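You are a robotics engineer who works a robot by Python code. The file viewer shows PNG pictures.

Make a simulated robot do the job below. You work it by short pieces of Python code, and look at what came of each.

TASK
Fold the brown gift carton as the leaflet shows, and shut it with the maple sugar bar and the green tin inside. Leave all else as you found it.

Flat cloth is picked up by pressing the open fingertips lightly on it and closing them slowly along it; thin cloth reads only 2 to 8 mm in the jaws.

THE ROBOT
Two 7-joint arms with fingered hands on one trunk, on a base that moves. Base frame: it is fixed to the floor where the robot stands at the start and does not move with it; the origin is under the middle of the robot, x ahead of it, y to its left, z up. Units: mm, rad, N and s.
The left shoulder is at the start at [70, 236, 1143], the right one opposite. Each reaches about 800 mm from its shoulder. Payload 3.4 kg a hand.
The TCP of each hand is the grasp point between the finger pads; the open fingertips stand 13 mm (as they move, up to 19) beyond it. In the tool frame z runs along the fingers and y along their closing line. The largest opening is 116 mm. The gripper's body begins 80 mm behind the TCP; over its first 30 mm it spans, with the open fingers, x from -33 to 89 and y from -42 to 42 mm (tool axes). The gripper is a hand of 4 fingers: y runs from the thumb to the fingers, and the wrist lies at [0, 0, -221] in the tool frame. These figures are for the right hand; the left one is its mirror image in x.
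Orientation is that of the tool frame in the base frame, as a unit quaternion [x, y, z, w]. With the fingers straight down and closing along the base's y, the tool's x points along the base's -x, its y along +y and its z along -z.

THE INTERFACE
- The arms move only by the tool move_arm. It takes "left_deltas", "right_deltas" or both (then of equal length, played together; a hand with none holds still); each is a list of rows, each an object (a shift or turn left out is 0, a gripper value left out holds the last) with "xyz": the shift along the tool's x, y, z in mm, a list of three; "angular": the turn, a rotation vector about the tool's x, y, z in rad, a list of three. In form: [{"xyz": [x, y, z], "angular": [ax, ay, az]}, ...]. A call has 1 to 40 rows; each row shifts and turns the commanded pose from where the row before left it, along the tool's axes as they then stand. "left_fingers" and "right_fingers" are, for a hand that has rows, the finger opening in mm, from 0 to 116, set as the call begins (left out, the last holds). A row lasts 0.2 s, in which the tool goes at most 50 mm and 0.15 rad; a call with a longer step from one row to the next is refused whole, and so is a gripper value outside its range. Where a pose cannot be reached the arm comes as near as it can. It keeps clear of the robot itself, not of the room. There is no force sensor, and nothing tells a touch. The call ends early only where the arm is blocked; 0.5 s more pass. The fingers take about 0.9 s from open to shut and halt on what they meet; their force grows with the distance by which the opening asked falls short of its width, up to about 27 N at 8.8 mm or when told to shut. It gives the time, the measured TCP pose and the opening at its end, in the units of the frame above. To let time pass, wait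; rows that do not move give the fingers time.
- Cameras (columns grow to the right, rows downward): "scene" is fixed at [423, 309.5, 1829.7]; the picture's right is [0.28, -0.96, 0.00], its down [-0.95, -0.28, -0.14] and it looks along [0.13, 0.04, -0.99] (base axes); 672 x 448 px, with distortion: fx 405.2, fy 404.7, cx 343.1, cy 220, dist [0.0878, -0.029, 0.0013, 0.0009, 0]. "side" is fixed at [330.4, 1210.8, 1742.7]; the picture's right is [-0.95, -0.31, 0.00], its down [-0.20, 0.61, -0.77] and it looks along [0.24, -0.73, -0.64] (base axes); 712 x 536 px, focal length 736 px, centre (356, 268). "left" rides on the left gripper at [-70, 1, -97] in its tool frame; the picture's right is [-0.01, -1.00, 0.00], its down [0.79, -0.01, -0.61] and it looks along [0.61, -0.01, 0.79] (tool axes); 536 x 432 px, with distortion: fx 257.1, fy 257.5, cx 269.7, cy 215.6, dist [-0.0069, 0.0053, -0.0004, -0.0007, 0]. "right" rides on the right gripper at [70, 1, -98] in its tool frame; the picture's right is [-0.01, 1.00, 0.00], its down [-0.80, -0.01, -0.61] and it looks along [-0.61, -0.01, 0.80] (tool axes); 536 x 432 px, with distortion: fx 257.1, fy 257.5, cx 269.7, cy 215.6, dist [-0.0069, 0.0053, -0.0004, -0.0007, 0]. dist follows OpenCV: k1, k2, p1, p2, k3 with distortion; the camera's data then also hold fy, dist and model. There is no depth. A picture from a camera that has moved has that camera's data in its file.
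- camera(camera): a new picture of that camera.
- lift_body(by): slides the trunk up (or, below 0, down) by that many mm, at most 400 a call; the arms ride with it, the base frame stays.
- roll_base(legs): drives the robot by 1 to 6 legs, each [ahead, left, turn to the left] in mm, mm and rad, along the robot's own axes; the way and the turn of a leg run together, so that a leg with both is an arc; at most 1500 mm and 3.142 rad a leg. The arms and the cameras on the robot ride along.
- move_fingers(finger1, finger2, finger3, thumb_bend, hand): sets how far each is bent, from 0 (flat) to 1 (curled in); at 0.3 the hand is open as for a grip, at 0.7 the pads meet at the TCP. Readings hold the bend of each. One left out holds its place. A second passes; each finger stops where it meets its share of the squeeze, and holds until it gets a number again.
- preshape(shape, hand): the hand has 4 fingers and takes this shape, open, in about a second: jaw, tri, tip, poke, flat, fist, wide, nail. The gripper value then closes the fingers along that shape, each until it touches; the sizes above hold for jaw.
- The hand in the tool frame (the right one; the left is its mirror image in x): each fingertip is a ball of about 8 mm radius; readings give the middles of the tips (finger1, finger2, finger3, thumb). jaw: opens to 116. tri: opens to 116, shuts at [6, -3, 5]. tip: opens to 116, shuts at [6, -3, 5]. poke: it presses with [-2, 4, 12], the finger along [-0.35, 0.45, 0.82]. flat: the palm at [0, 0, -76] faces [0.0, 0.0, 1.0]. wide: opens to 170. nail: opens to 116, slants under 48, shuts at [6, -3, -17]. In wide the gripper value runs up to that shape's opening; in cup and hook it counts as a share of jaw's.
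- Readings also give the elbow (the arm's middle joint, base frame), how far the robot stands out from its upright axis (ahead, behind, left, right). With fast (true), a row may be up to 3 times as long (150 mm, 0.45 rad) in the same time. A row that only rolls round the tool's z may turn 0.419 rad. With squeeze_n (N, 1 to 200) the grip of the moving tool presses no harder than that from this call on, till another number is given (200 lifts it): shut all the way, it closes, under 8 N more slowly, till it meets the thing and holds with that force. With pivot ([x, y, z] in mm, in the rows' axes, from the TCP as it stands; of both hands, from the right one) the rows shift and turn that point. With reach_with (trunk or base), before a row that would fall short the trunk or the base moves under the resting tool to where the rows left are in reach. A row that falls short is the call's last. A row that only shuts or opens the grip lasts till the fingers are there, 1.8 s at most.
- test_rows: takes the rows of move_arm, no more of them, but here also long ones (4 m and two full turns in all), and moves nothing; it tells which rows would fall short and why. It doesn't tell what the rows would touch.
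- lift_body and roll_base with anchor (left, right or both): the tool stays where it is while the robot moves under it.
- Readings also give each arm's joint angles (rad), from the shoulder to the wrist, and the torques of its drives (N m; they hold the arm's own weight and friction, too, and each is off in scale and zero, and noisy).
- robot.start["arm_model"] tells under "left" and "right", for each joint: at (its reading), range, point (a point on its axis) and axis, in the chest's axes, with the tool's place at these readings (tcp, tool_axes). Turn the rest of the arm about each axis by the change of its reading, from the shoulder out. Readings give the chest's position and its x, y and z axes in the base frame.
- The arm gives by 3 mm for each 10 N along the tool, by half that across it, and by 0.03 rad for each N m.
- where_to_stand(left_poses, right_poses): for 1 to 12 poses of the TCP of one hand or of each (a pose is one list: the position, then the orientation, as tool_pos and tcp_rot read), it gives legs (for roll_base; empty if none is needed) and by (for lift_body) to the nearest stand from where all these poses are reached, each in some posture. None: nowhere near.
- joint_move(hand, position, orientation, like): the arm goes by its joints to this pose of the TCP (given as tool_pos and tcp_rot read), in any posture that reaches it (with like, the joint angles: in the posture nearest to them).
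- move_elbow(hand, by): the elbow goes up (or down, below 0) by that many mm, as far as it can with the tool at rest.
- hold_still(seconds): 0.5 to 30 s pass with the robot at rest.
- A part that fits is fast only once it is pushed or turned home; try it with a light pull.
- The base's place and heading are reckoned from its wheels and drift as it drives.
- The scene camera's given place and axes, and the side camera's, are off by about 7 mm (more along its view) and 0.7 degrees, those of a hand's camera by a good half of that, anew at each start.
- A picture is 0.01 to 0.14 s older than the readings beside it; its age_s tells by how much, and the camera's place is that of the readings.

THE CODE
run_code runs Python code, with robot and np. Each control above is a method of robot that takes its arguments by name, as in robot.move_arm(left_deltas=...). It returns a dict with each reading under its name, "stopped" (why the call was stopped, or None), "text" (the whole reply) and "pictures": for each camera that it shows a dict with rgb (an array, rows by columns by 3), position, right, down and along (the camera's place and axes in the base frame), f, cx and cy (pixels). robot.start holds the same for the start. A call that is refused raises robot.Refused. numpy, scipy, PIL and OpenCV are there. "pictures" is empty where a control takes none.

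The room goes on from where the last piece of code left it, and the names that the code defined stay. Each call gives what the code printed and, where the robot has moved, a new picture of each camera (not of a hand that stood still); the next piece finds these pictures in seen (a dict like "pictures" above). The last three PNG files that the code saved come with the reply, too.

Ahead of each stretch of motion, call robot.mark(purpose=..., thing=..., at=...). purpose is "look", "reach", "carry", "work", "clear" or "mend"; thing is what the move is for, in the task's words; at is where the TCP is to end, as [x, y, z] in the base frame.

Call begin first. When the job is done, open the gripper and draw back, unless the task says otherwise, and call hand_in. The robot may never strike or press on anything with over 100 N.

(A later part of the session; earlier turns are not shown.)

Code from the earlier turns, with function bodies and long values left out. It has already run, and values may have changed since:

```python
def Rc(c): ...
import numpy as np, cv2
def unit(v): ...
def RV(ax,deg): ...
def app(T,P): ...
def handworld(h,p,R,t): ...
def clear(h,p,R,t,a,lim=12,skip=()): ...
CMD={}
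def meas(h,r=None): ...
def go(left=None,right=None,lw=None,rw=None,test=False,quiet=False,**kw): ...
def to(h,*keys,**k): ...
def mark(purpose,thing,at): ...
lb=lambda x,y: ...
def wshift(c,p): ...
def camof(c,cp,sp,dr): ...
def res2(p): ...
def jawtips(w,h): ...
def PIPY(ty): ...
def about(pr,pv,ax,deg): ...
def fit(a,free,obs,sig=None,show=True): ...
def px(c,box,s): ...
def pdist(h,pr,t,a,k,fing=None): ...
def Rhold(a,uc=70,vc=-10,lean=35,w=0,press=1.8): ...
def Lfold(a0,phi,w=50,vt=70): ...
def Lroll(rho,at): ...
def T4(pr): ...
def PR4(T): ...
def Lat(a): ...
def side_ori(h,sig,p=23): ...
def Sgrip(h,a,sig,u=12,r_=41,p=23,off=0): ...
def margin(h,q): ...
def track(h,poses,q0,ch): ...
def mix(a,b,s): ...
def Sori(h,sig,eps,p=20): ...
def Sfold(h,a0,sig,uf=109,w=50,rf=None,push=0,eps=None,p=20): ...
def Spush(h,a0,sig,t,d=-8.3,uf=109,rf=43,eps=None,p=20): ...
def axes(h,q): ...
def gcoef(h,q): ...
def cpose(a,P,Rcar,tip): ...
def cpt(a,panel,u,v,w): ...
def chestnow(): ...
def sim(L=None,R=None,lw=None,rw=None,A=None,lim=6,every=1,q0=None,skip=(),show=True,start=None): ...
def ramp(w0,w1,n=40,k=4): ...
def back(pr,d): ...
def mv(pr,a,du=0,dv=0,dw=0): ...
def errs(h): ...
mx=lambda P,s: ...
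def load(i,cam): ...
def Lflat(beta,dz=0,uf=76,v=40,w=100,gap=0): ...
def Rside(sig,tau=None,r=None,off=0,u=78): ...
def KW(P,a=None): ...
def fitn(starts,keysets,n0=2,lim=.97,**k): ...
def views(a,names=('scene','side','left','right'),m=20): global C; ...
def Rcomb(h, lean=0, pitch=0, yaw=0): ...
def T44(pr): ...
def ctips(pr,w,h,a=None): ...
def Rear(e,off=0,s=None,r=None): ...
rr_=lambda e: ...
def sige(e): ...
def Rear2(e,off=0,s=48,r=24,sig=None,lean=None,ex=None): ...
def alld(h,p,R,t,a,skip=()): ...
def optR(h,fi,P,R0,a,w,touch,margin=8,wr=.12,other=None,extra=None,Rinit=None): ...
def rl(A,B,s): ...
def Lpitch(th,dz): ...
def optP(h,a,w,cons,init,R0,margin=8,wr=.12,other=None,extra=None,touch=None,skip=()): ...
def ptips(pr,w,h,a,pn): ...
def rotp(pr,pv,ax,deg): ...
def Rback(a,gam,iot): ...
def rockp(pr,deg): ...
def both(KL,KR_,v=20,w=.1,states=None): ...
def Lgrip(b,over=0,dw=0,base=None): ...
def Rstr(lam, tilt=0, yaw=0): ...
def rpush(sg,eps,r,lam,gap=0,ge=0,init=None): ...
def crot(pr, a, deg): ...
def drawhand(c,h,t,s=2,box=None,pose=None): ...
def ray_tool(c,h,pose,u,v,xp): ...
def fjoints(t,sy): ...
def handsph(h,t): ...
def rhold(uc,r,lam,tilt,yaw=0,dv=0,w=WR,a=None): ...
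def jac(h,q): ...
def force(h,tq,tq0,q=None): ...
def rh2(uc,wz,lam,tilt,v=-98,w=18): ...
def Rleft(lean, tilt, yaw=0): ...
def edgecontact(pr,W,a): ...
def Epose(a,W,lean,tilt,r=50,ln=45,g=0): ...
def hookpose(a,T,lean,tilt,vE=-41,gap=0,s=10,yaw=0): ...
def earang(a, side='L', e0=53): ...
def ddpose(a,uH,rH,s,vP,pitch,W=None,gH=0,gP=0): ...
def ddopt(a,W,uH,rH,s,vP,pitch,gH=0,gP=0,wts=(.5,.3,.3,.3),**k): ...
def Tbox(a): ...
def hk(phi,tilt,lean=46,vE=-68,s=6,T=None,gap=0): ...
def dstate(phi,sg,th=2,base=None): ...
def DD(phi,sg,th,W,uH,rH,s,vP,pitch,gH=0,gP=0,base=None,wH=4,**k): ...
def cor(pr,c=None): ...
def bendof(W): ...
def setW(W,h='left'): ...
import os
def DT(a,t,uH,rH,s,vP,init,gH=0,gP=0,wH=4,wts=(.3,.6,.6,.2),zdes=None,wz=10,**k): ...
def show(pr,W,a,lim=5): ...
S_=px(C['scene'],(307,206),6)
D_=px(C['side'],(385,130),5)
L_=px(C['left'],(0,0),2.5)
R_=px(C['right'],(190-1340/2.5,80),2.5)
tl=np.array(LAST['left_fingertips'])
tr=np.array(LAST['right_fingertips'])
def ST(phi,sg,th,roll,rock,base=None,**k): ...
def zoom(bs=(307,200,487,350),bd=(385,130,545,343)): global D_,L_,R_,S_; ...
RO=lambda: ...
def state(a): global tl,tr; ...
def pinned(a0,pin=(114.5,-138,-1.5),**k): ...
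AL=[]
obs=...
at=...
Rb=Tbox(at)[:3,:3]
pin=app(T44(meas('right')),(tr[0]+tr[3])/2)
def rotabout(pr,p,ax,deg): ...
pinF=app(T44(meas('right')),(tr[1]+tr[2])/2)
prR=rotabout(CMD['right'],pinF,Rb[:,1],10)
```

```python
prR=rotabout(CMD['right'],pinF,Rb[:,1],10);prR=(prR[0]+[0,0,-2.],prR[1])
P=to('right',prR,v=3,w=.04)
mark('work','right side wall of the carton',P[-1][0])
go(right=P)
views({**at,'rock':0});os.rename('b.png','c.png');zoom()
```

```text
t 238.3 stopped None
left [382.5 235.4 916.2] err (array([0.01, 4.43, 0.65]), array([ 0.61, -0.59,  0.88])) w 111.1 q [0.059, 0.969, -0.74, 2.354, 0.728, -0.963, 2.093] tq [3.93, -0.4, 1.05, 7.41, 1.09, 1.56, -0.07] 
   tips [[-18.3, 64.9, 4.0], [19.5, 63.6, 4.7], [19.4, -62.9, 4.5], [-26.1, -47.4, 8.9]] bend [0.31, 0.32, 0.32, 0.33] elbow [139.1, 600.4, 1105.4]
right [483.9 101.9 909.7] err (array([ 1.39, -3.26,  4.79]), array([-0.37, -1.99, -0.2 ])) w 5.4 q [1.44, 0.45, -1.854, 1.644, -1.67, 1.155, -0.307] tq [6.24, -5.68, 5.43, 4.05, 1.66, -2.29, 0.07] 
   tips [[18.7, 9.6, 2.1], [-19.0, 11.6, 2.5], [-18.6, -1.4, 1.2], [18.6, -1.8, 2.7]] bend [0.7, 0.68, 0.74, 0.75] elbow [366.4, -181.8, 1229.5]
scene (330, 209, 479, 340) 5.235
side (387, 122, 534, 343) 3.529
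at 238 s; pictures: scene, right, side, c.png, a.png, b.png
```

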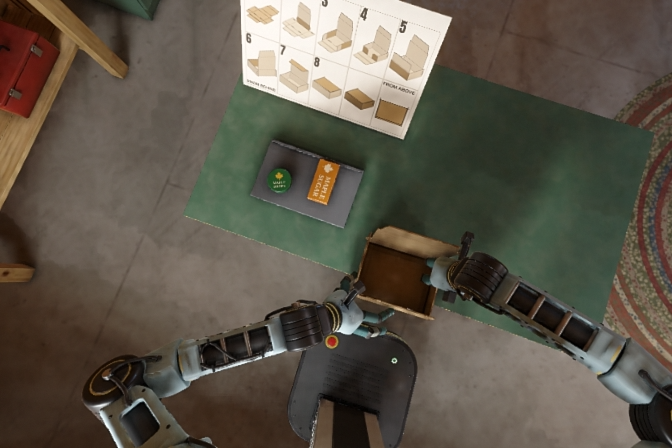

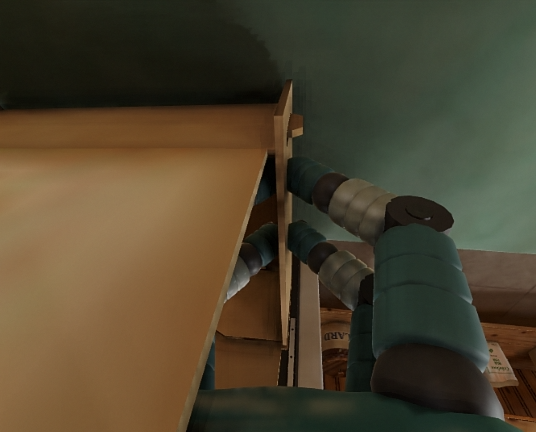

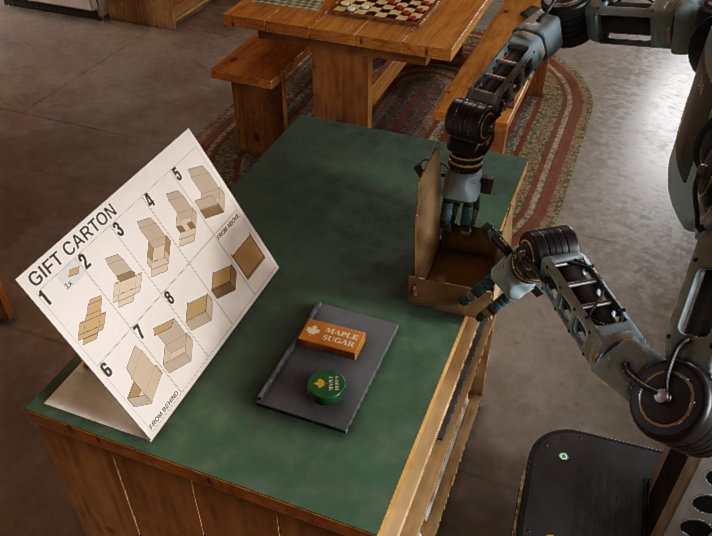

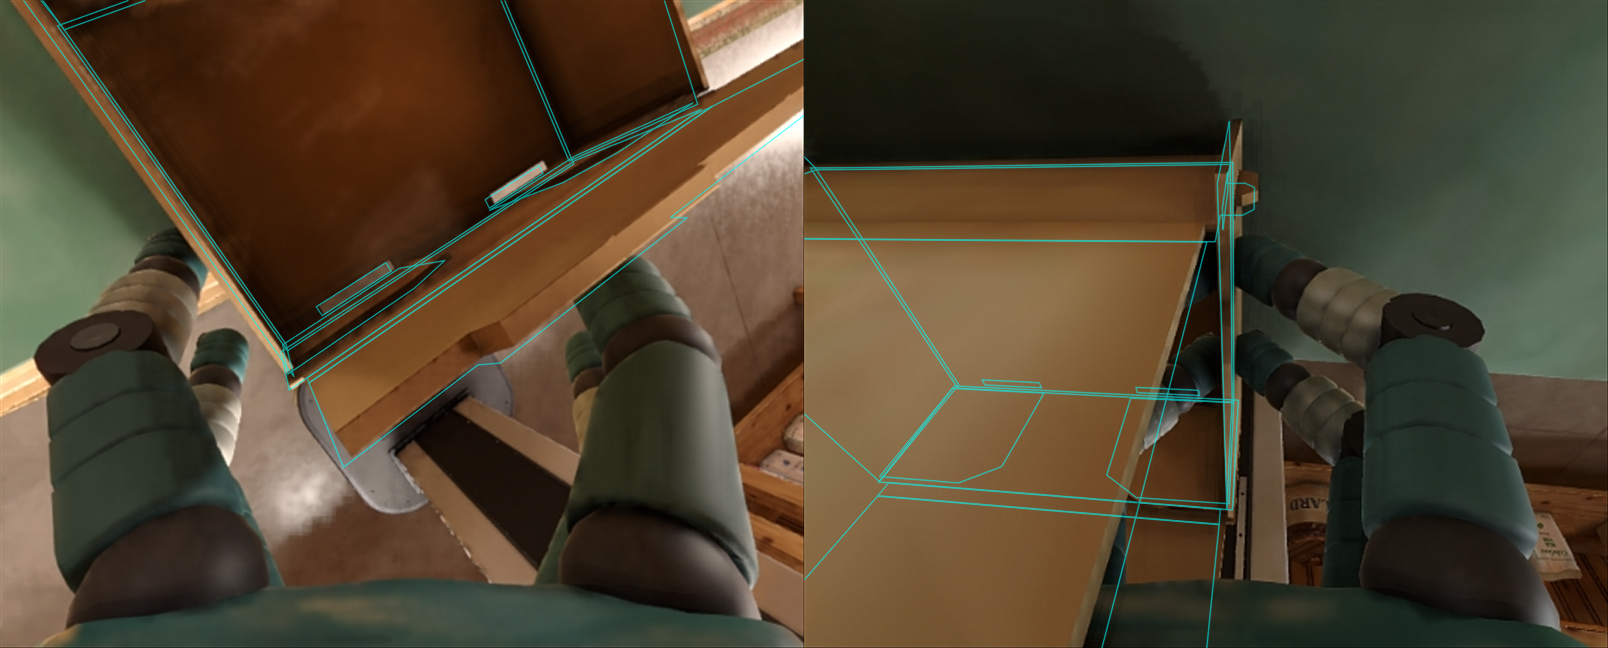

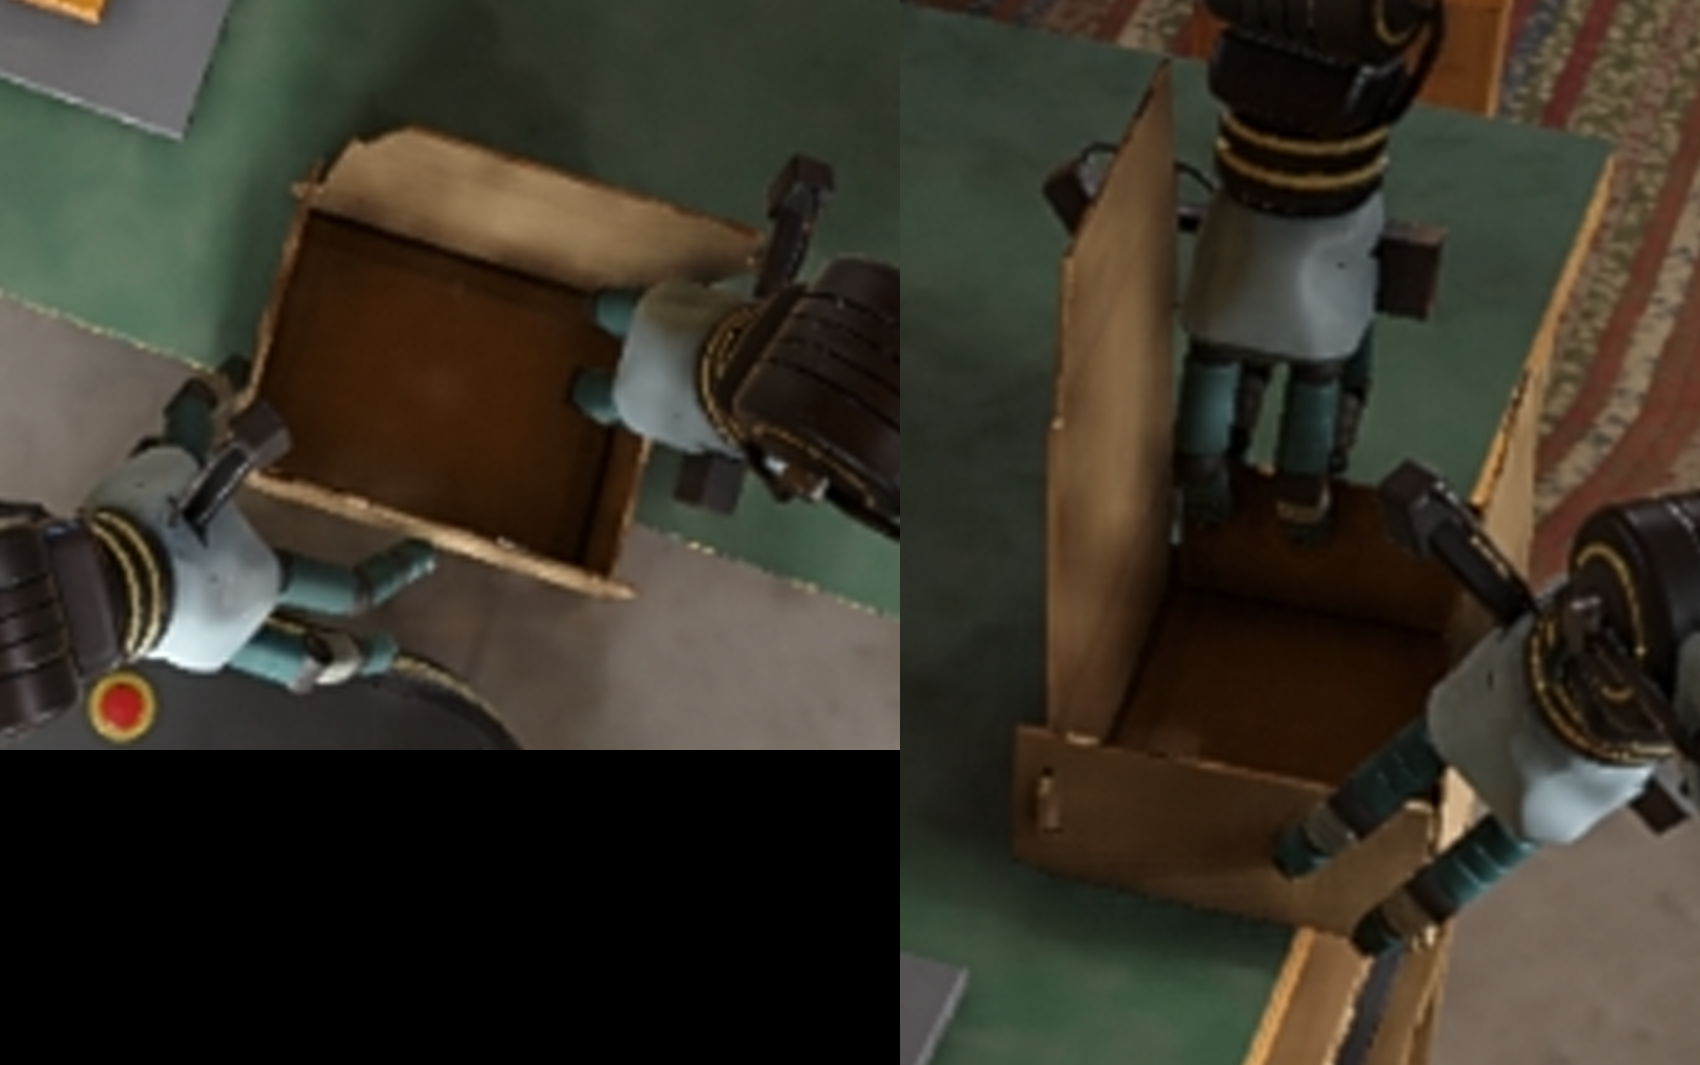

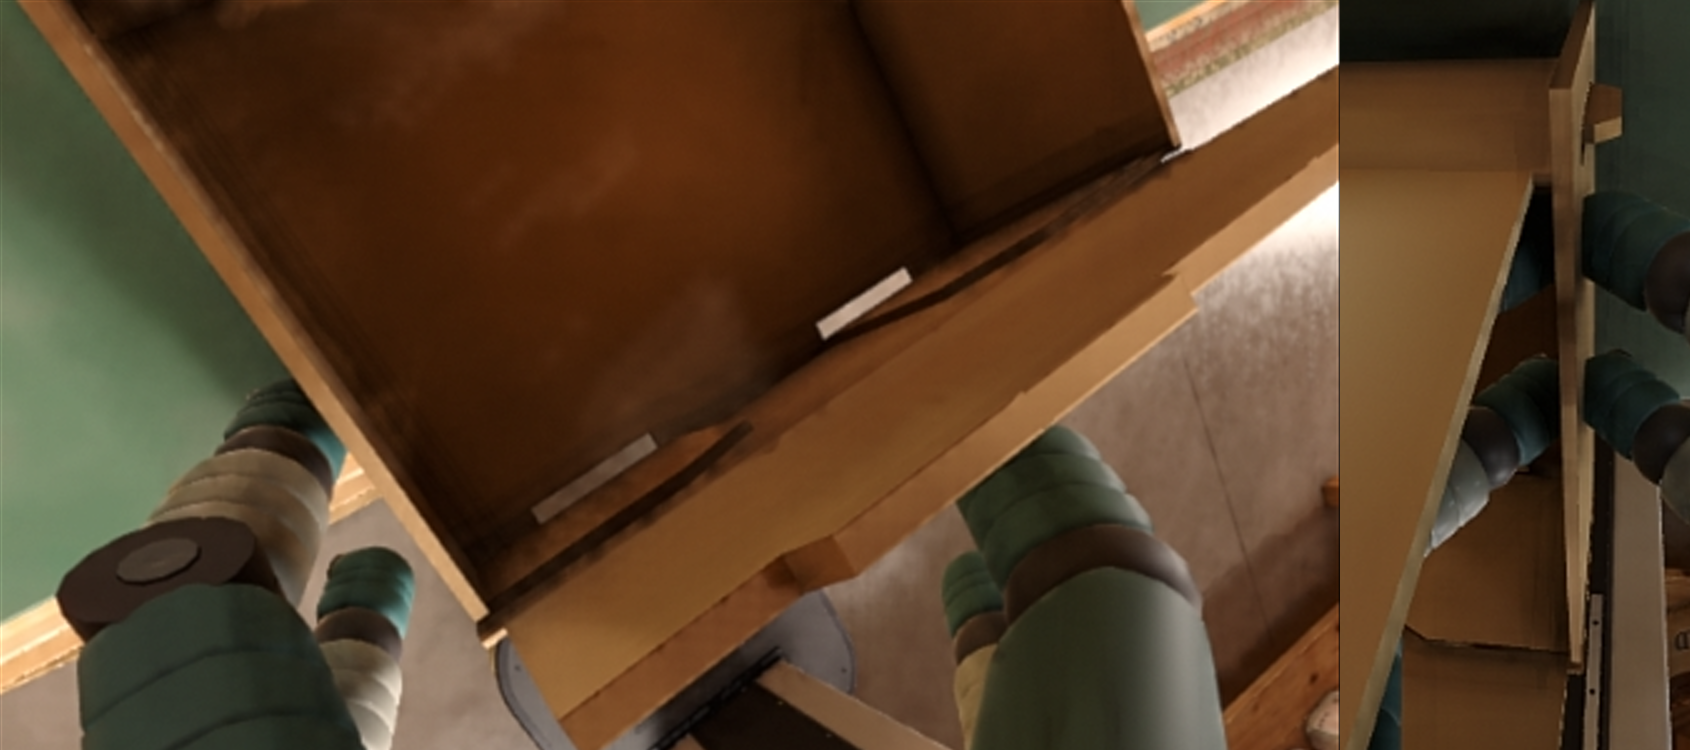

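```python
obs=[S_('sLb',319,160),S_('BL',312,209),S_('inR',634,595),S_('lidL',353,143),S_('tuckL',412,127),
D_('sLb',1015,729),D_('BR',1173,587),D_('lidL',1053,425),D_('tuckL',1066,262),D_('tuckR',1168,60),D_('sLf',1431,808),D_(('sL',145,90,-3),1013,855),
L_(('sL',.8,149.5,0),486,610),L_(('front',-65,88.5,0),478,636),L_(('sR',.8,-149.5,-1.5),1176,146),L_('slotL',594,477),L_('slotR',864,303),L_(('inner',-133,82,0),561,720),
R_(('sR',145,-150,0),1549,88),R_(('sR',.8,-149.5,0),1568,660),R_(('lid',194,-83,-3),1531,171)]
at=fit(at,['x','y','z','yaw','roll','rock','sL','sR','front','ridge','inner','back','lid'],obs,sig={'z':1,'ridge':3,'inner':3,'back':1,'lid':3,'sL':1,'sR':1})
state(at)
other=handworld('right',*meas('right'),tr)[0]
H0=ptips(meas('left'),tl,'left',at,'sL')[0]
def FS(th,phi=90,share=.5,base=None,**k):
    rg=min(90,th*share);return {**(base or at),'front':phi,'ridge':rg,'inner':th-rg,'eL':90,'eR':90,**k}
def DP(a,t,s,init,zd,gP=-2.5,H=None,wz=15,margin=5,ws=2,wHu=2):
    H=H0 if H is None else H
    cons=[(0,'sL',H,np.array([wHu,2,10])),(3,'inner',np.array([-72-s,0,-11-gP]),np.array([ws,0,5]))]
    Rb=Tbox(a)[:3,:3];ex=lambda pr:wz*(Rb.T@pr[1][:,2]-unit(zd))
    pr=optP('left',a,t,cons,init,Rb.T@init[1],margin=margin,wr=.02,extra=ex,other=other,touch={0:['sL'],1:['sL','eL'],3:['inner','ridge']});show(pr,t,a);return pr
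pr=meas('left');PL=[];AL=[]
for th,phi,s,zd in [(6,89,20,(.3,-.55,-.75)),(8,89.5,33,(.3,-.6,-.7)),(30,90,31,(.25,-.55,-.8)),(55,90,29,(.2,-.45,-.85)),(80,90,27,(.1,-.35,-.9)),(100,90,25,(.05,-.3,-.95)),(120,90,24,(0,-.2,-1)),(140,90,27,(-.1,-.15,-1)),(160,90,38,(-.15,0,-1)),(172,90,42,(-.15,0,-1)),(180,90,42,(-.15,0,-1))]:
    a=FS(th,phi);pr=DP(a,tl,s,pr,zd);PL.append(pr);AL.append(a)
sim(L=PL,lw=tl,rw=tr,A=AL,lim=3);
```

```text
{'x': '386.8+-0.7', 'y': '186.2+-0.8', 'z': '859.2+-0.7', 'yaw': '-1.1+-0.1', 'roll': '0.7+-0.2', 'rock': '-2.1+-0.3', 'sL': '89.5+-0.2', 'sR': '89.1+-0.2', 'front': '89.2+-0.3', 'ridge': '2.7+-2.0', 'inner': '2.9+-2.3', 'back': '89.5+-0.3', 'lid': '-2.3+-0.5'} cam shifts [-0.3  0.2 -0.1  0.1 -0.1  0.1  1.1 -1.  -1.5 -0.2  0.3  0.4]
[('sLb', [0.4, -0.2]), ('BL', [-2.0, -1.1]), ('inR', [0.9, 0.2]), ('lidL', [0.0, -1.1]), ('tuckL', [0.5, 0.5]), ('sLb', [0.3, -0.5]), ('BR', [-0.9, 0.9]), ('lidL', [-0.8, 0.9]), ('tuckL', [0.3, -0.9]), ('tuckR', [0.2, -0.2]), ('sLf', [1.3, 0.0]), (('sL', 145, 90, -3), [-0.1, 1.5]), (('sL', 0.8, 149.5, 0), [-0.0, 0.2]), (('front', -65, 88.5, 0), [0.5, -0.3]), (('sR', 0.8, -149.5, -1.5), [0.2, 0.0]), ('slotL', [0.4, -0.4]), ('slotR', [-0.3, 0.1]), (('inner', -133, 82, 0), [-0.2, 0.1]), (('sR', 145, -150, 0), [0.0, -0.0]), (('sR', 0.8, -149.5, 0), [-0.1, -0.0]), (('lid', 194, -83, -3), [0.1, 0.0])]
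L on sL [[42.2, 123.7, -8.3], [12.1, 103.2, -18.5]] L on inner [[-54.6, 3.3, -51.0], [-74.7, -0.4, -7.2]]
R on sR [[115.3, -133.7, -5.8], [77.6, -132.4, -6.9], [78.2, -134.7, 5.9], [115.4, -133.9, 5.6]]
['sL:f1t -1.7(out)', 'front:f4t 2.7(out)', 'ridge:f4t -2.2(out)', 'inner:f4t -2.8(out)'] ['back:f4m 6.1(in)', 'lid:cam 3.3(in)', 'tuck:wrist 5.1(in)', 'sR:f1t -4.2(out)']
corner heights [('BR', 856.2), ('BRs', 861.7), ('BL', 858.4), ('FR', 861.1), ('FL', 863.3)]
phi 89 sg 90 th 6 roll 0.7 H [42.2 37.8 -8.3] P [19.9  8.  -8.5] z [ 0.3 -0.7 -0.7] y [ 0.5  0.7 -0.5] ['sL:f1t -1.7(out)', 'inner:f4t -1.5(out)']
phi 90 sg 90 th 8 roll 0.7 H [42.1 37.8 -8.3] P [32.9 15.4 -8.5] z [ 0.2 -0.7 -0.6] y [ 0.5  0.7 -0.6] ['sL:f1t -1.7(out)', 'inner:f4t -1.5(out)']
phi 90 sg 90 th 30 roll 0.7 H [42.2 37.8 -8.3] P [30.9  6.1 -8.5] z [ 0.2 -0.7 -0.7] y [ 0.4  0.7 -0.6] ['sL:f1t -1.7(out)', 'eL:f2t 4.8(in)', 'front:f2t 4.5(in)', 'inner:f4t -1.5(out)']
phi 90 sg 90 th 55 roll 0.7 H [42.4 37.8 -8.3] P [28.9 -2.7 -8.5] z [ 0.1 -0.6 -0.8] y [ 0.3  0.8 -0.5] ['sL:f1t -1.7(out)', 'eL:f2t 4.0(in)', 'front:f2t 3.4(in)', 'inner:f4t -1.5(out)']
phi 90 sg 90 th 80 roll 0.7 H [42.4 37.7 -8.3] P [26.9 -9.6 -8.5] z [ 0.  -0.4 -0.9] y [ 0.2  0.9 -0.4] ['sL:f1t -1.7(out)', 'eL:f2t 4.1(in)', 'front:f2t 3.3(in)', 'inner:f4t -1.5(out)']
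phi 90 sg 90 th 100 roll 0.7 H [42.5 37.7 -8.3] P [ 24.9 -13.3  -8.5] z [-0.  -0.3 -0.9] y [ 0.2  0.9 -0.3] ['sL:f1t -1.7(out)', 'eL:f2t 4.4(in)', 'front:f2t 3.6(in)', 'inner:f4t -1.5(out)']
phi 90 sg 90 th 120 roll 0.7 H [42.5 37.6 -8.4] P [ 23.8 -15.6  -8.5] z [-0.  -0.2 -1. ] y [ 0.2  0.9 -0.2] ['sL:f1m -1.8(out)', 'front:f2m 4.2(in)', 'inner:f4t -1.5(out)']
phi 90 sg 90 th 140 roll 0.7 H [42.6 37.8 -8.4] P [ 26.6 -17.3  -8.5] z [-0.1 -0.1 -1. ] y [ 0.2  1.  -0.2] ['sL:f1m -4.8(out)', 'eL:f2m 4.0(in)', 'front:f2m 3.7(in)', 'inner:f4t -1.5(out)']
phi 90 sg 90 th 160 roll 0.7 H [42.9 38.7 -8.4] P [ 37.2 -17.2  -8.5] z [-0.2  0.  -1. ] y [0.2 1.  0. ] ['sL:f1m -9.0(out)', 'eL:f2m 3.1(in)', 'front:f2m 3.4(in)', 'ridge:f2m 3.4(out)', 'inner:f4t -1.5(out)']
phi 90 sg 90 th 172 roll 0.7 H [43.1 38.3 -8.4] P [ 41.2 -15.2  -8.4] z [-0.1  0.1 -1. ] y [0.3 1.  0.1] ['sL:f1m -9.5(out)', 'eL:f2m 2.4(in)', 'front:f2m 2.6(in)', 'ridge:f2m 2.9(out)', 'inner:f4t -1.6(out)']
phi 90 sg 90 th 180 roll 0.7 H [42.5 37.8 -8.4] P [ 41.3 -13.8  -8.6] z [-0.1  0.1 -1. ] y [0.3 0.9 0.1] ['sL:f1m -10.2(out)', 'eL:f2m 3.6(in)', 'front:f2m 3.7(in)', 'ridge:f4m 2.9(in)', 'inner:f4t -1.4(out)']
 0 L q[0.0 1.1 -0.7 2.3 1.1 -0.8 1.9] ['sL:f1t -1.7(out)', 'inner:f4t -1.5(out)']
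 1 L q[-0.0 1.1 -0.6 2.2 1.3 -0.7 1.7] ['sL:f1t -1.7(out)', 'inner:f4t -1.5(out)']
 2 L q[0.1 1.0 -0.7 2.3 1.2 -0.9 2.0] ['sL:f1t -1.7(out)', 'inner:f4t -1.5(out)']
 3 L q[0.3 0.9 -0.7 2.2 1.1 -1.2 2.2] ['sL:f1t -1.7(out)', 'inner:f4t -1.5(out)']
 4 L q[0.4 0.7 -0.8 2.1 1.1 -1.4 2.3] ['sL:f1t -1.7(out)', 'inner:f4t -1.5(out)']
 5 L q[0.5 0.7 -0.9 2.1 1.0 -1.5 2.4] ['sL:f1t -1.7(out)', 'inner:f4t -1.5(out)']
 6 L q[0.6 0.6 -0.9 2.0 1.0 -1.6 2.4] ['sL:f1m -1.8(out)', 'inner:f4t -1.5(out)']
 7 L q[0.6 0.5 -1.0 1.9 1.0 -1.8 2.5] ['sL:f1m -4.8(out)', 'inner:f4t -1.5(out)']
 8 L q[0.9 0.5 -1.3 1.8 1.2 -1.8 2.6] ['sL:f1m -9.0(out)', 'inner:f4t -1.5(out)'] HH(16.6, 'wrist', 'wrist')
 9 L q[1.0 0.5 -1.4 1.8 1.1 -1.8 2.6] ['sL:f1m -9.5(out)', 'eL:f2m 2.4(in)', 'front:f2m 2.6(in)', 'ridge:f2m 2.9(out)', 'inner:f4t -1.6(out)'] HH(12.1, 'wrist', 'wrist')
10 L q[1.0 0.4 -1.4 1.8 1.2 -1.8 2.5] ['sL:f1m -10.2(out)', 'ridge:f4m 2.9(in)', 'inner:f4t -1.4(out)'] HH(4.6, 'wrist', 'wrist')
at 238 s; pictures: none, as the robot has not moved
```

```python
def offs(h):
    p,R=meas(h);dp=CMD[h][0]-p;dR=CMD[h][1]@R.T;return lambda pr:(pr[0]+dp,dR@pr[1])
oL=offs('left')
P=to('left',*[oL(p) for p in PL[:4]],v=6,w=.06,rnd=.6)
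r=go(left=P,test=True)
mark('work','inner panel of the carton',P[-1][0])
go(left=P)
views(AL[3]);os.rename('b.png','c.png');zoom()
```

```text
14 rows: every row is in reach
left fingertips at the last pose, as now bent (base frame): [[432.0, 273.0, 899.0], [395.0, 278.0, 891.0], [361.0, 175.0, 956.0], [409.0, 177.0, 954.0]]
t 241.7 stopped None
left [395.7 230.1 932.4] err (array([-1.86,  4.24, -0.25]), array([ 0.61, -0.49,  0.62])) w 111.1 q [0.302, 0.892, -0.766, 2.218, 1.101, -1.175, 2.257] tq [8.06, -1.1, 3.42, 5.4, 0.42, 2.0, -0.08] 
   tips [[-18.3, 64.9, 4.0], [19.5, 63.6, 4.7], [19.4, -62.9, 4.5], [-25.4, -47.5, 8.4]] bend [0.31, 0.32, 0.32, 0.33] elbow [191.9, 583.3, 1099.4]
right [484.2 101.5 909.4] err (array([ 1.69, -3.66,  4.49]), array([-0.36, -1.52, -0.29])) w 6.8 q [1.438, 0.447, -1.85, 1.635, -1.66, 1.161, -0.319] tq [7.08, -5.74, 6.28, 5.19, 1.72, -2.76, 0.16] 
   tips [[18.8, 10.1, 1.4], [-18.9, 12.3, 3.6], [-18.7, -1.1, 2.3], [19.1, -2.8, 1.7]] bend [0.7, 0.68, 0.74, 0.77] elbow [366.5, -182.5, 1232.0]
scene (330, 206, 480, 339) 5.2
side (387, 121, 531, 341) 3.545
at 242 s; pictures: scene, left, side, c.png, a.png, b.png
```

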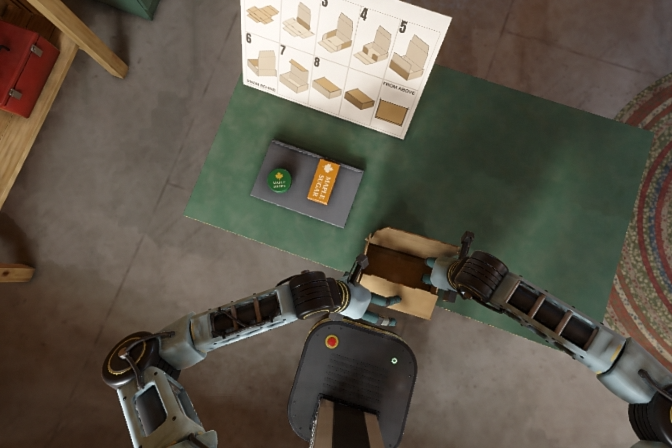

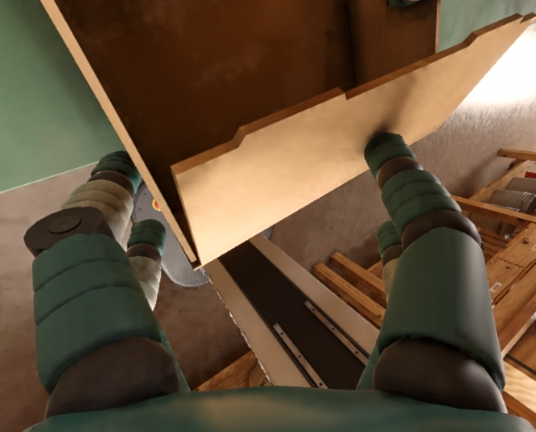

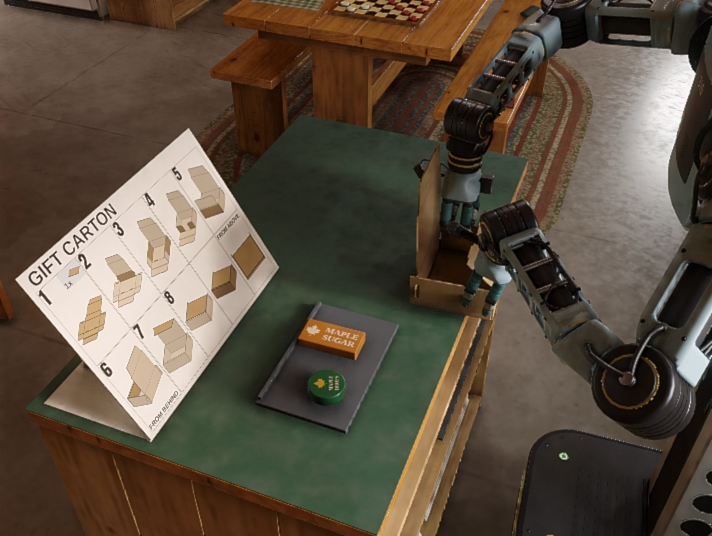

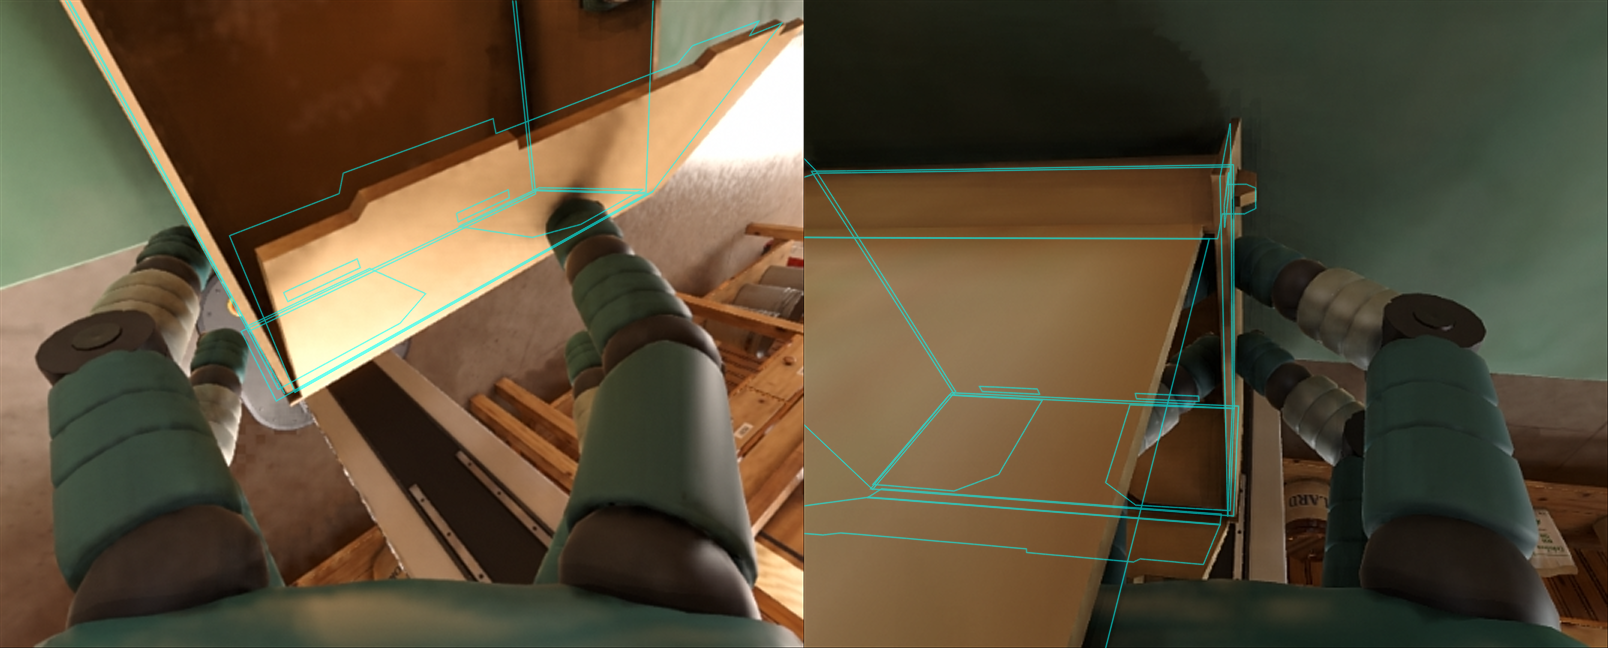

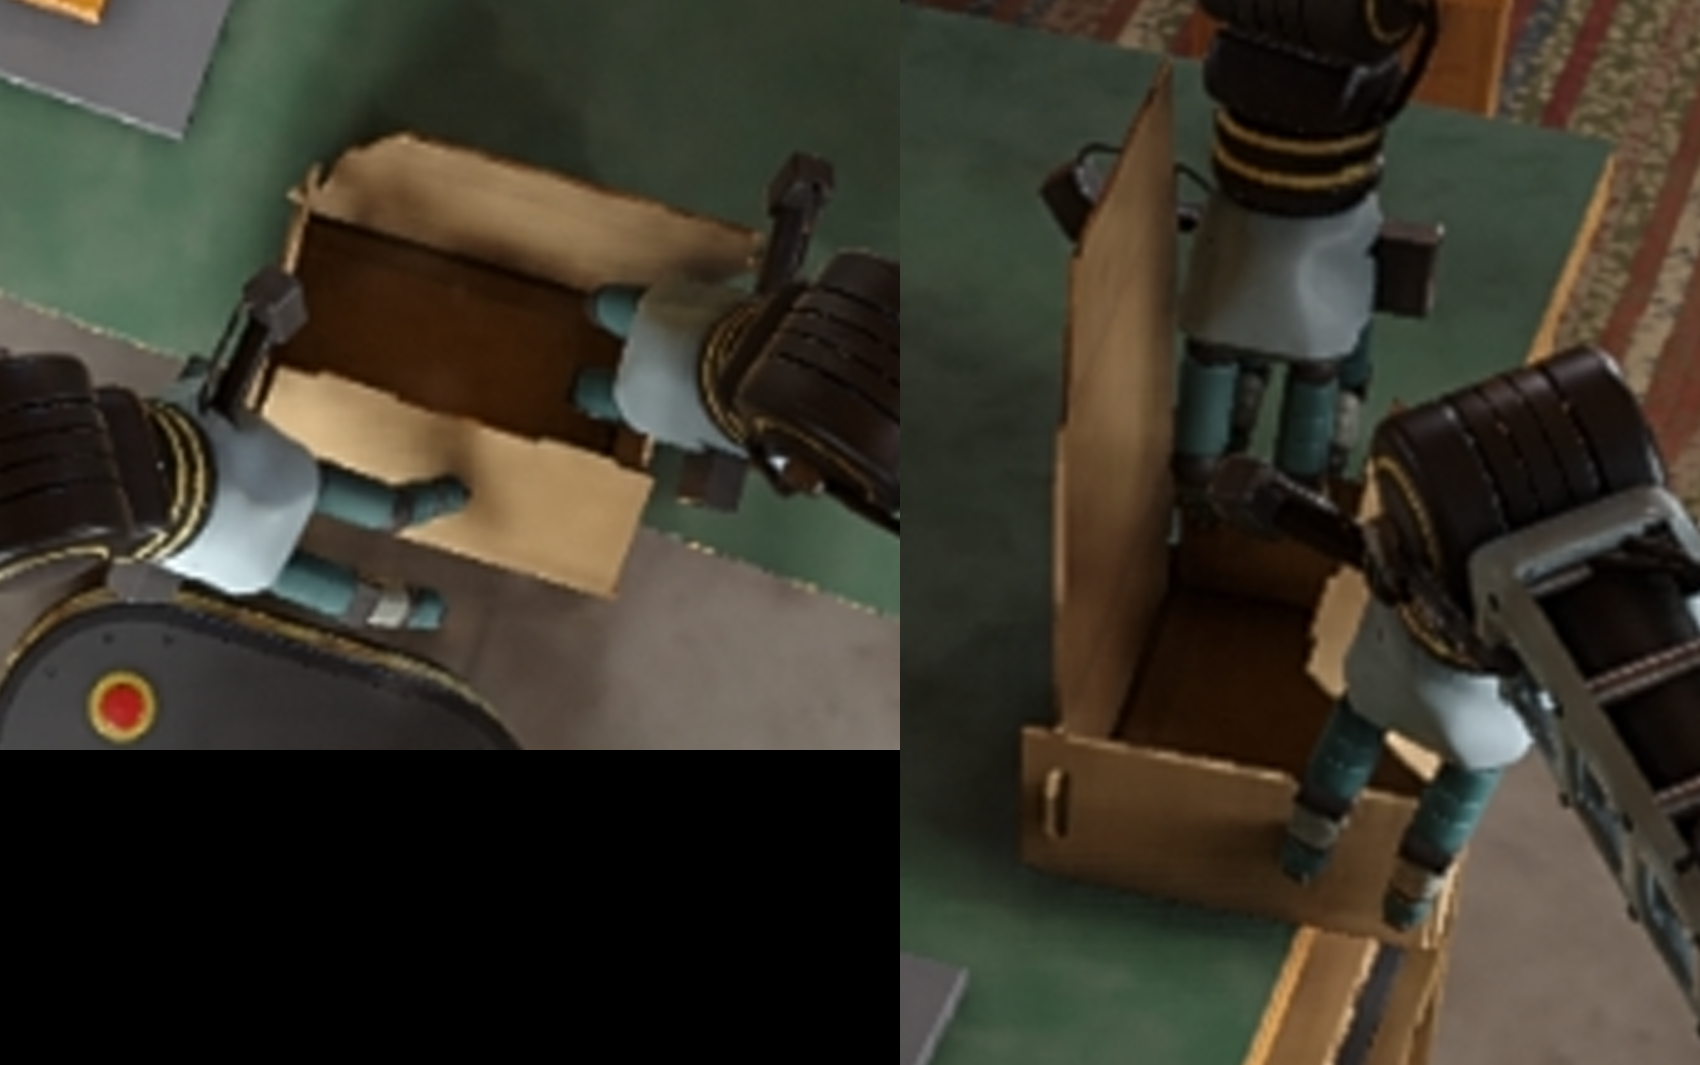

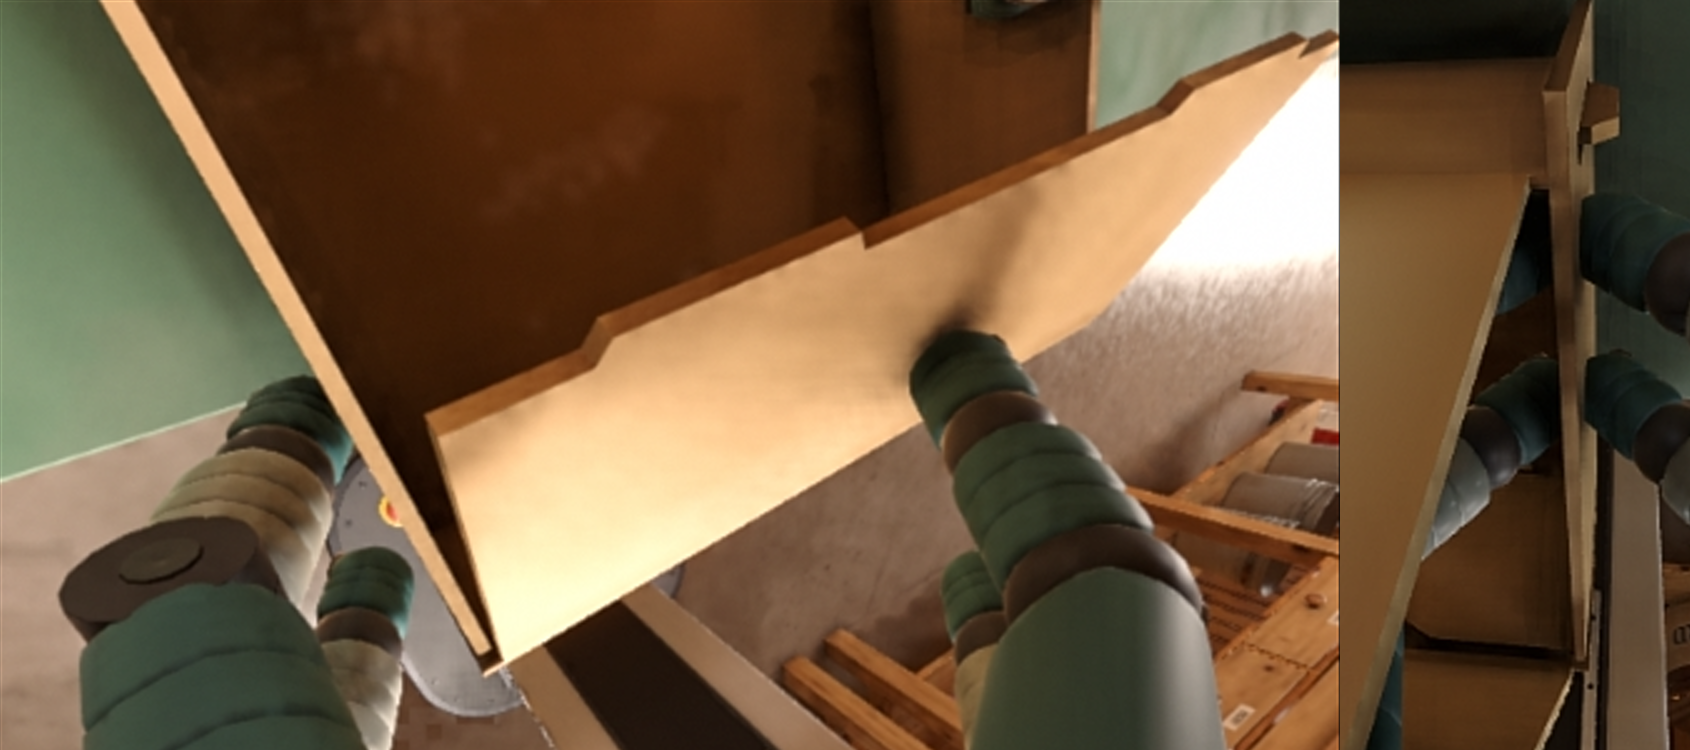

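```python
obs=[S_('sLb',317,165),S_('BL',311,213),S_(('inner',-133,-82,-2),652,480),S_(('inner',-133,82,-2),279,369),S_('tuckL',406,135),S_(('front',-65,-88.5,-2),615,598),
D_('sLb',1024,729),D_('BR',1174,587),D_('lidL',1060,428),D_('tuckL',1072,262),D_('tuckR',1168,60),D_(('sL',145,90,-3),1020,859),D_(('inner',-133,82,-2),1338,697),
L_(('sL',.8,149.5,0),490,650),L_(('front',-65,88.5,-3),487,675),L_(('inner',-133,82,0),425,414),L_(('inner',-133,82,-3),437,436),L_(('inner',-136.5,32,-3),862,231),L_(('inner',-136.5,-32,-3),1193,90),L_(('inner',-72,82,-3),503,664),
R_(('sR',145,-150,0),1544,91),R_(('sR',.8,-149.5,0),1573,660),R_(('lid',194,-83,-3),1528,175)]
au={**AL[3]}
au=fit(au,['x','y','z','yaw','roll','rock','sL','sR','front','ridge','inner','back','lid'],obs,sig={'z':1,'ridge':10,'inner':10,'back':1,'lid':3,'sL':1,'sR':1})
state(au)
for th in (70,80,90,100):
    D,S,N=alld('right',*meas('right'),tr,FS(th,base=au));print(th,D['inner'].min().round(1),end='; ')
```

```text
{'x': '385.7+-0.7', 'y': '183.5+-0.9', 'z': '860.5+-0.9', 'yaw': '-0.3+-0.1', 'roll': '0.1+-0.2', 'rock': '-1.8+-0.4', 'sL': '89.0+-0.3', 'sR': '89.2+-0.2', 'front': '90.2+-0.4', 'ridge': '22.4+-4.3', 'inner': '31.6+-4.5', 'back': '89.5+-0.3', 'lid': '-2.7+-0.6'} cam shifts [-0.1  0.2 -0.1 -0.2 -0.2  0.2  0.7 -1.4  0.4  1.5  1.4  0.6]
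[('sLb', [0.3, -0.2]), ('BL', [-1.7, -0.9]), (('inner', -133, -82, -2), [0.7, 0.5]), (('inner', -133, 82, -2), [-0.5, -0.1]), ('tuckL', [0.5, -0.3]), (('front', -65, -88.5, -2), [0.4, 1.2]), ('sLb', [0.2, 0.2]), ('BR', [-0.8, 0.0]), ('lidL', [-0.7, 1.2]), ('tuckL', [0.4, 0.0]), ('tuckR', [0.4, -0.3]), (('sL', 145, 90, -3), [0.1, 1.0]), (('inner', -133, 82, -2), [-5.1, -4.2]), (('sL', 0.8, 149.5, 0), [0.1, 0.0]), (('front', -65, 88.5, -3), [0.2, -0.1]), (('inner', -133, 82, 0), [-1.0, 0.2]), (('inner', -133, 82, -3), [-0.1, 0.5]), (('inner', -136.5, 32, -3), [0.5, -1.0]), (('inner', -136.5, -32, -3), [-0.4, 0.3]), (('inner', -72, 82, -3), [9.4, -0.6]), (('sR', 145, -150, 0), [0.1, 0.1]), (('sR', 0.8, -149.5, 0), [-0.3, -0.1]), (('lid', 194, -83, -3), [0.1, 0.0])]
L on sL [[43.4, 124.0, -9.3], [7.1, 114.8, -14.6]] L on inner [[-61.4, -4.1, -35.6], [-100.0, -1.2, -8.0]]
R on sR [[115.8, -132.7, -6.3], [78.0, -130.1, -6.8], [78.7, -132.5, 6.4], [116.6, -133.4, 6.6]]
['sL:f1t -0.7(out)', 'eL:f2t 6.1(in)', 'front:f2t 5.6(in)', 'inner:f4t -2.0(out)'] ['back:f4m 4.5(in)', 'lid:f4p 3.6(in)', 'tuck:wrist 4.1(in)', 'sR:f1t -3.7(out)']
corner heights [('BR', 857.5), ('BRs', 863.1), ('BL', 857.9), ('FR', 861.6), ('FL', 862.0)]
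70 4.8; 80 2.0; 90 0.8; 100 3.0;
at 242 s; pictures: none, as the robot has not moved
```

```python
at=au;H0=ptips(meas('left'),tl,'left',at,'sL')[0];other=handworld('right',*meas('right'),tr)[0]
pr=meas('left');PL=[];AL=[]
for th,phi,s,zd in [(70,90,27.5,(.15,-.45,-.9)),(85,90,27,(.1,-.35,-.9)),(100,90,26,(.05,-.3,-.95)),(115,90,25,(0,-.25,-1))]:
    a=FS(th,phi,share=.45);pr=DP(a,tl,s,pr,zd,gP=-3);PL.append(pr);AL.append(a)
sim(L=PL,lw=tl,rw=tr,A=AL,lim=3);
oL=offs('left')
P=to('left',*[oL(p) for p in PL],v=5,w=.05,rnd=.6)
r=go(left=P,test=True)
mark('work','inner panel of the carton',P[-1][0])
go(left=P)
views(AL[-1]);os.rename('b.png','c.png');zoom()
```

```text
phi 90 sg 89 th 70 roll 0.1 H [43.4 38.  -9.3] P [27.5 -5.8 -8. ] z [ 0.1 -0.5 -0.9] y [ 0.2  0.9 -0.4] ['sL:f1t -0.7(out)', 'eL:f2t 4.8(in)', 'front:f2t 4.6(in)', 'inner:f4t -2.0(out)']
phi 90 sg 89 th 85 roll 0.1 H [43.5 38.  -9.3] P [27.  -9.4 -8. ] z [ 0.1 -0.4 -0.9] y [ 0.2  0.9 -0.4] ['sL:f1t -0.7(out)', 'eL:f2t 4.8(in)', 'front:f2t 4.5(in)', 'inner:f4t -2.0(out)']
phi 90 sg 89 th 100 roll 0.1 H [43.4 38.  -9.3] P [ 26.  -12.1  -8. ] z [ 0.1 -0.3 -0.9] y [ 0.2  0.9 -0.3] ['sL:f1t -0.7(out)', 'front:f2t 4.7(in)', 'inner:f4t -2.0(out)']
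phi 90 sg 89 th 115 roll 0.1 H [43.4 38.  -9.3] P [ 24.9 -13.9  -8. ] z [ 0.  -0.3 -1. ] y [ 0.2  0.9 -0.3] ['sL:f1t -0.7(out)', 'front:f2m 4.9(in)', 'inner:f4t -2.0(out)']
 0 L q[0.3 0.8 -0.8 2.2 1.0 -1.3 2.4] ['sL:f1t -0.7(out)', 'inner:f4t -2.0(out)']
 1 L q[0.4 0.8 -0.8 2.2 1.0 -1.4 2.4] ['sL:f1t -0.7(out)', 'inner:f4t -2.0(out)']
 2 L q[0.5 0.7 -0.9 2.1 1.0 -1.5 2.4] ['sL:f1t -0.7(out)', 'inner:f4t -2.0(out)']
 3 L q[0.5 0.7 -0.9 2.1 1.0 -1.6 2.5] ['sL:f1t -0.7(out)', 'inner:f4t -2.0(out)']
9 rows: every row is in reach
left fingertips at the last pose, as now bent (base frame): [[432.0, 273.0, 899.0], [395.0, 279.0, 897.0], [370.0, 160.0, 932.0], [417.0, 165.0, 925.0]]
t 244.0 stopped None
left [403.  220.3 921.9] err (array([0.27, 3.4 , 0.94]), array([ 0.36, -0.29,  1.22])) w 109.4 q [0.525, 0.646, -0.925, 2.084, 0.97, -1.58, 2.478] tq [9.04, -3.23, 3.16, 5.65, 0.5, 1.86, -0.38] 
   tips [[-18.3, 64.9, 4.0], [19.5, 63.6, 4.7], [19.4, -62.9, 4.5], [-25.7, -47.9, 7.6]] bend [0.31, 0.32, 0.32, 0.34] elbow [242.8, 532.5, 1081.7]
right [483.2 100.4 908.9] err (array([ 0.69, -4.76,  3.99]), array([-0.36, -1.64, -0.18])) w 6.7 q [1.438, 0.449, -1.852, 1.641, -1.665, 1.157, -0.312] tq [8.61, -4.93, 7.01, 4.26, 1.45, -2.81, 0.12] 
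   tips [[18.8, 10.1, 1.4], [-18.9, 12.3, 3.6], [-18.7, -1.1, 2.3], [19.1, -2.8, 1.7]] bend [0.7, 0.68, 0.74, 0.77] elbow [366.5, -182.5, 1232.0]
scene (330, 206, 480, 339) 5.2
side (389, 121, 531, 340) 3.562
at 244 s; pictures: scene, left, side, c.png, a.png, b.png
```

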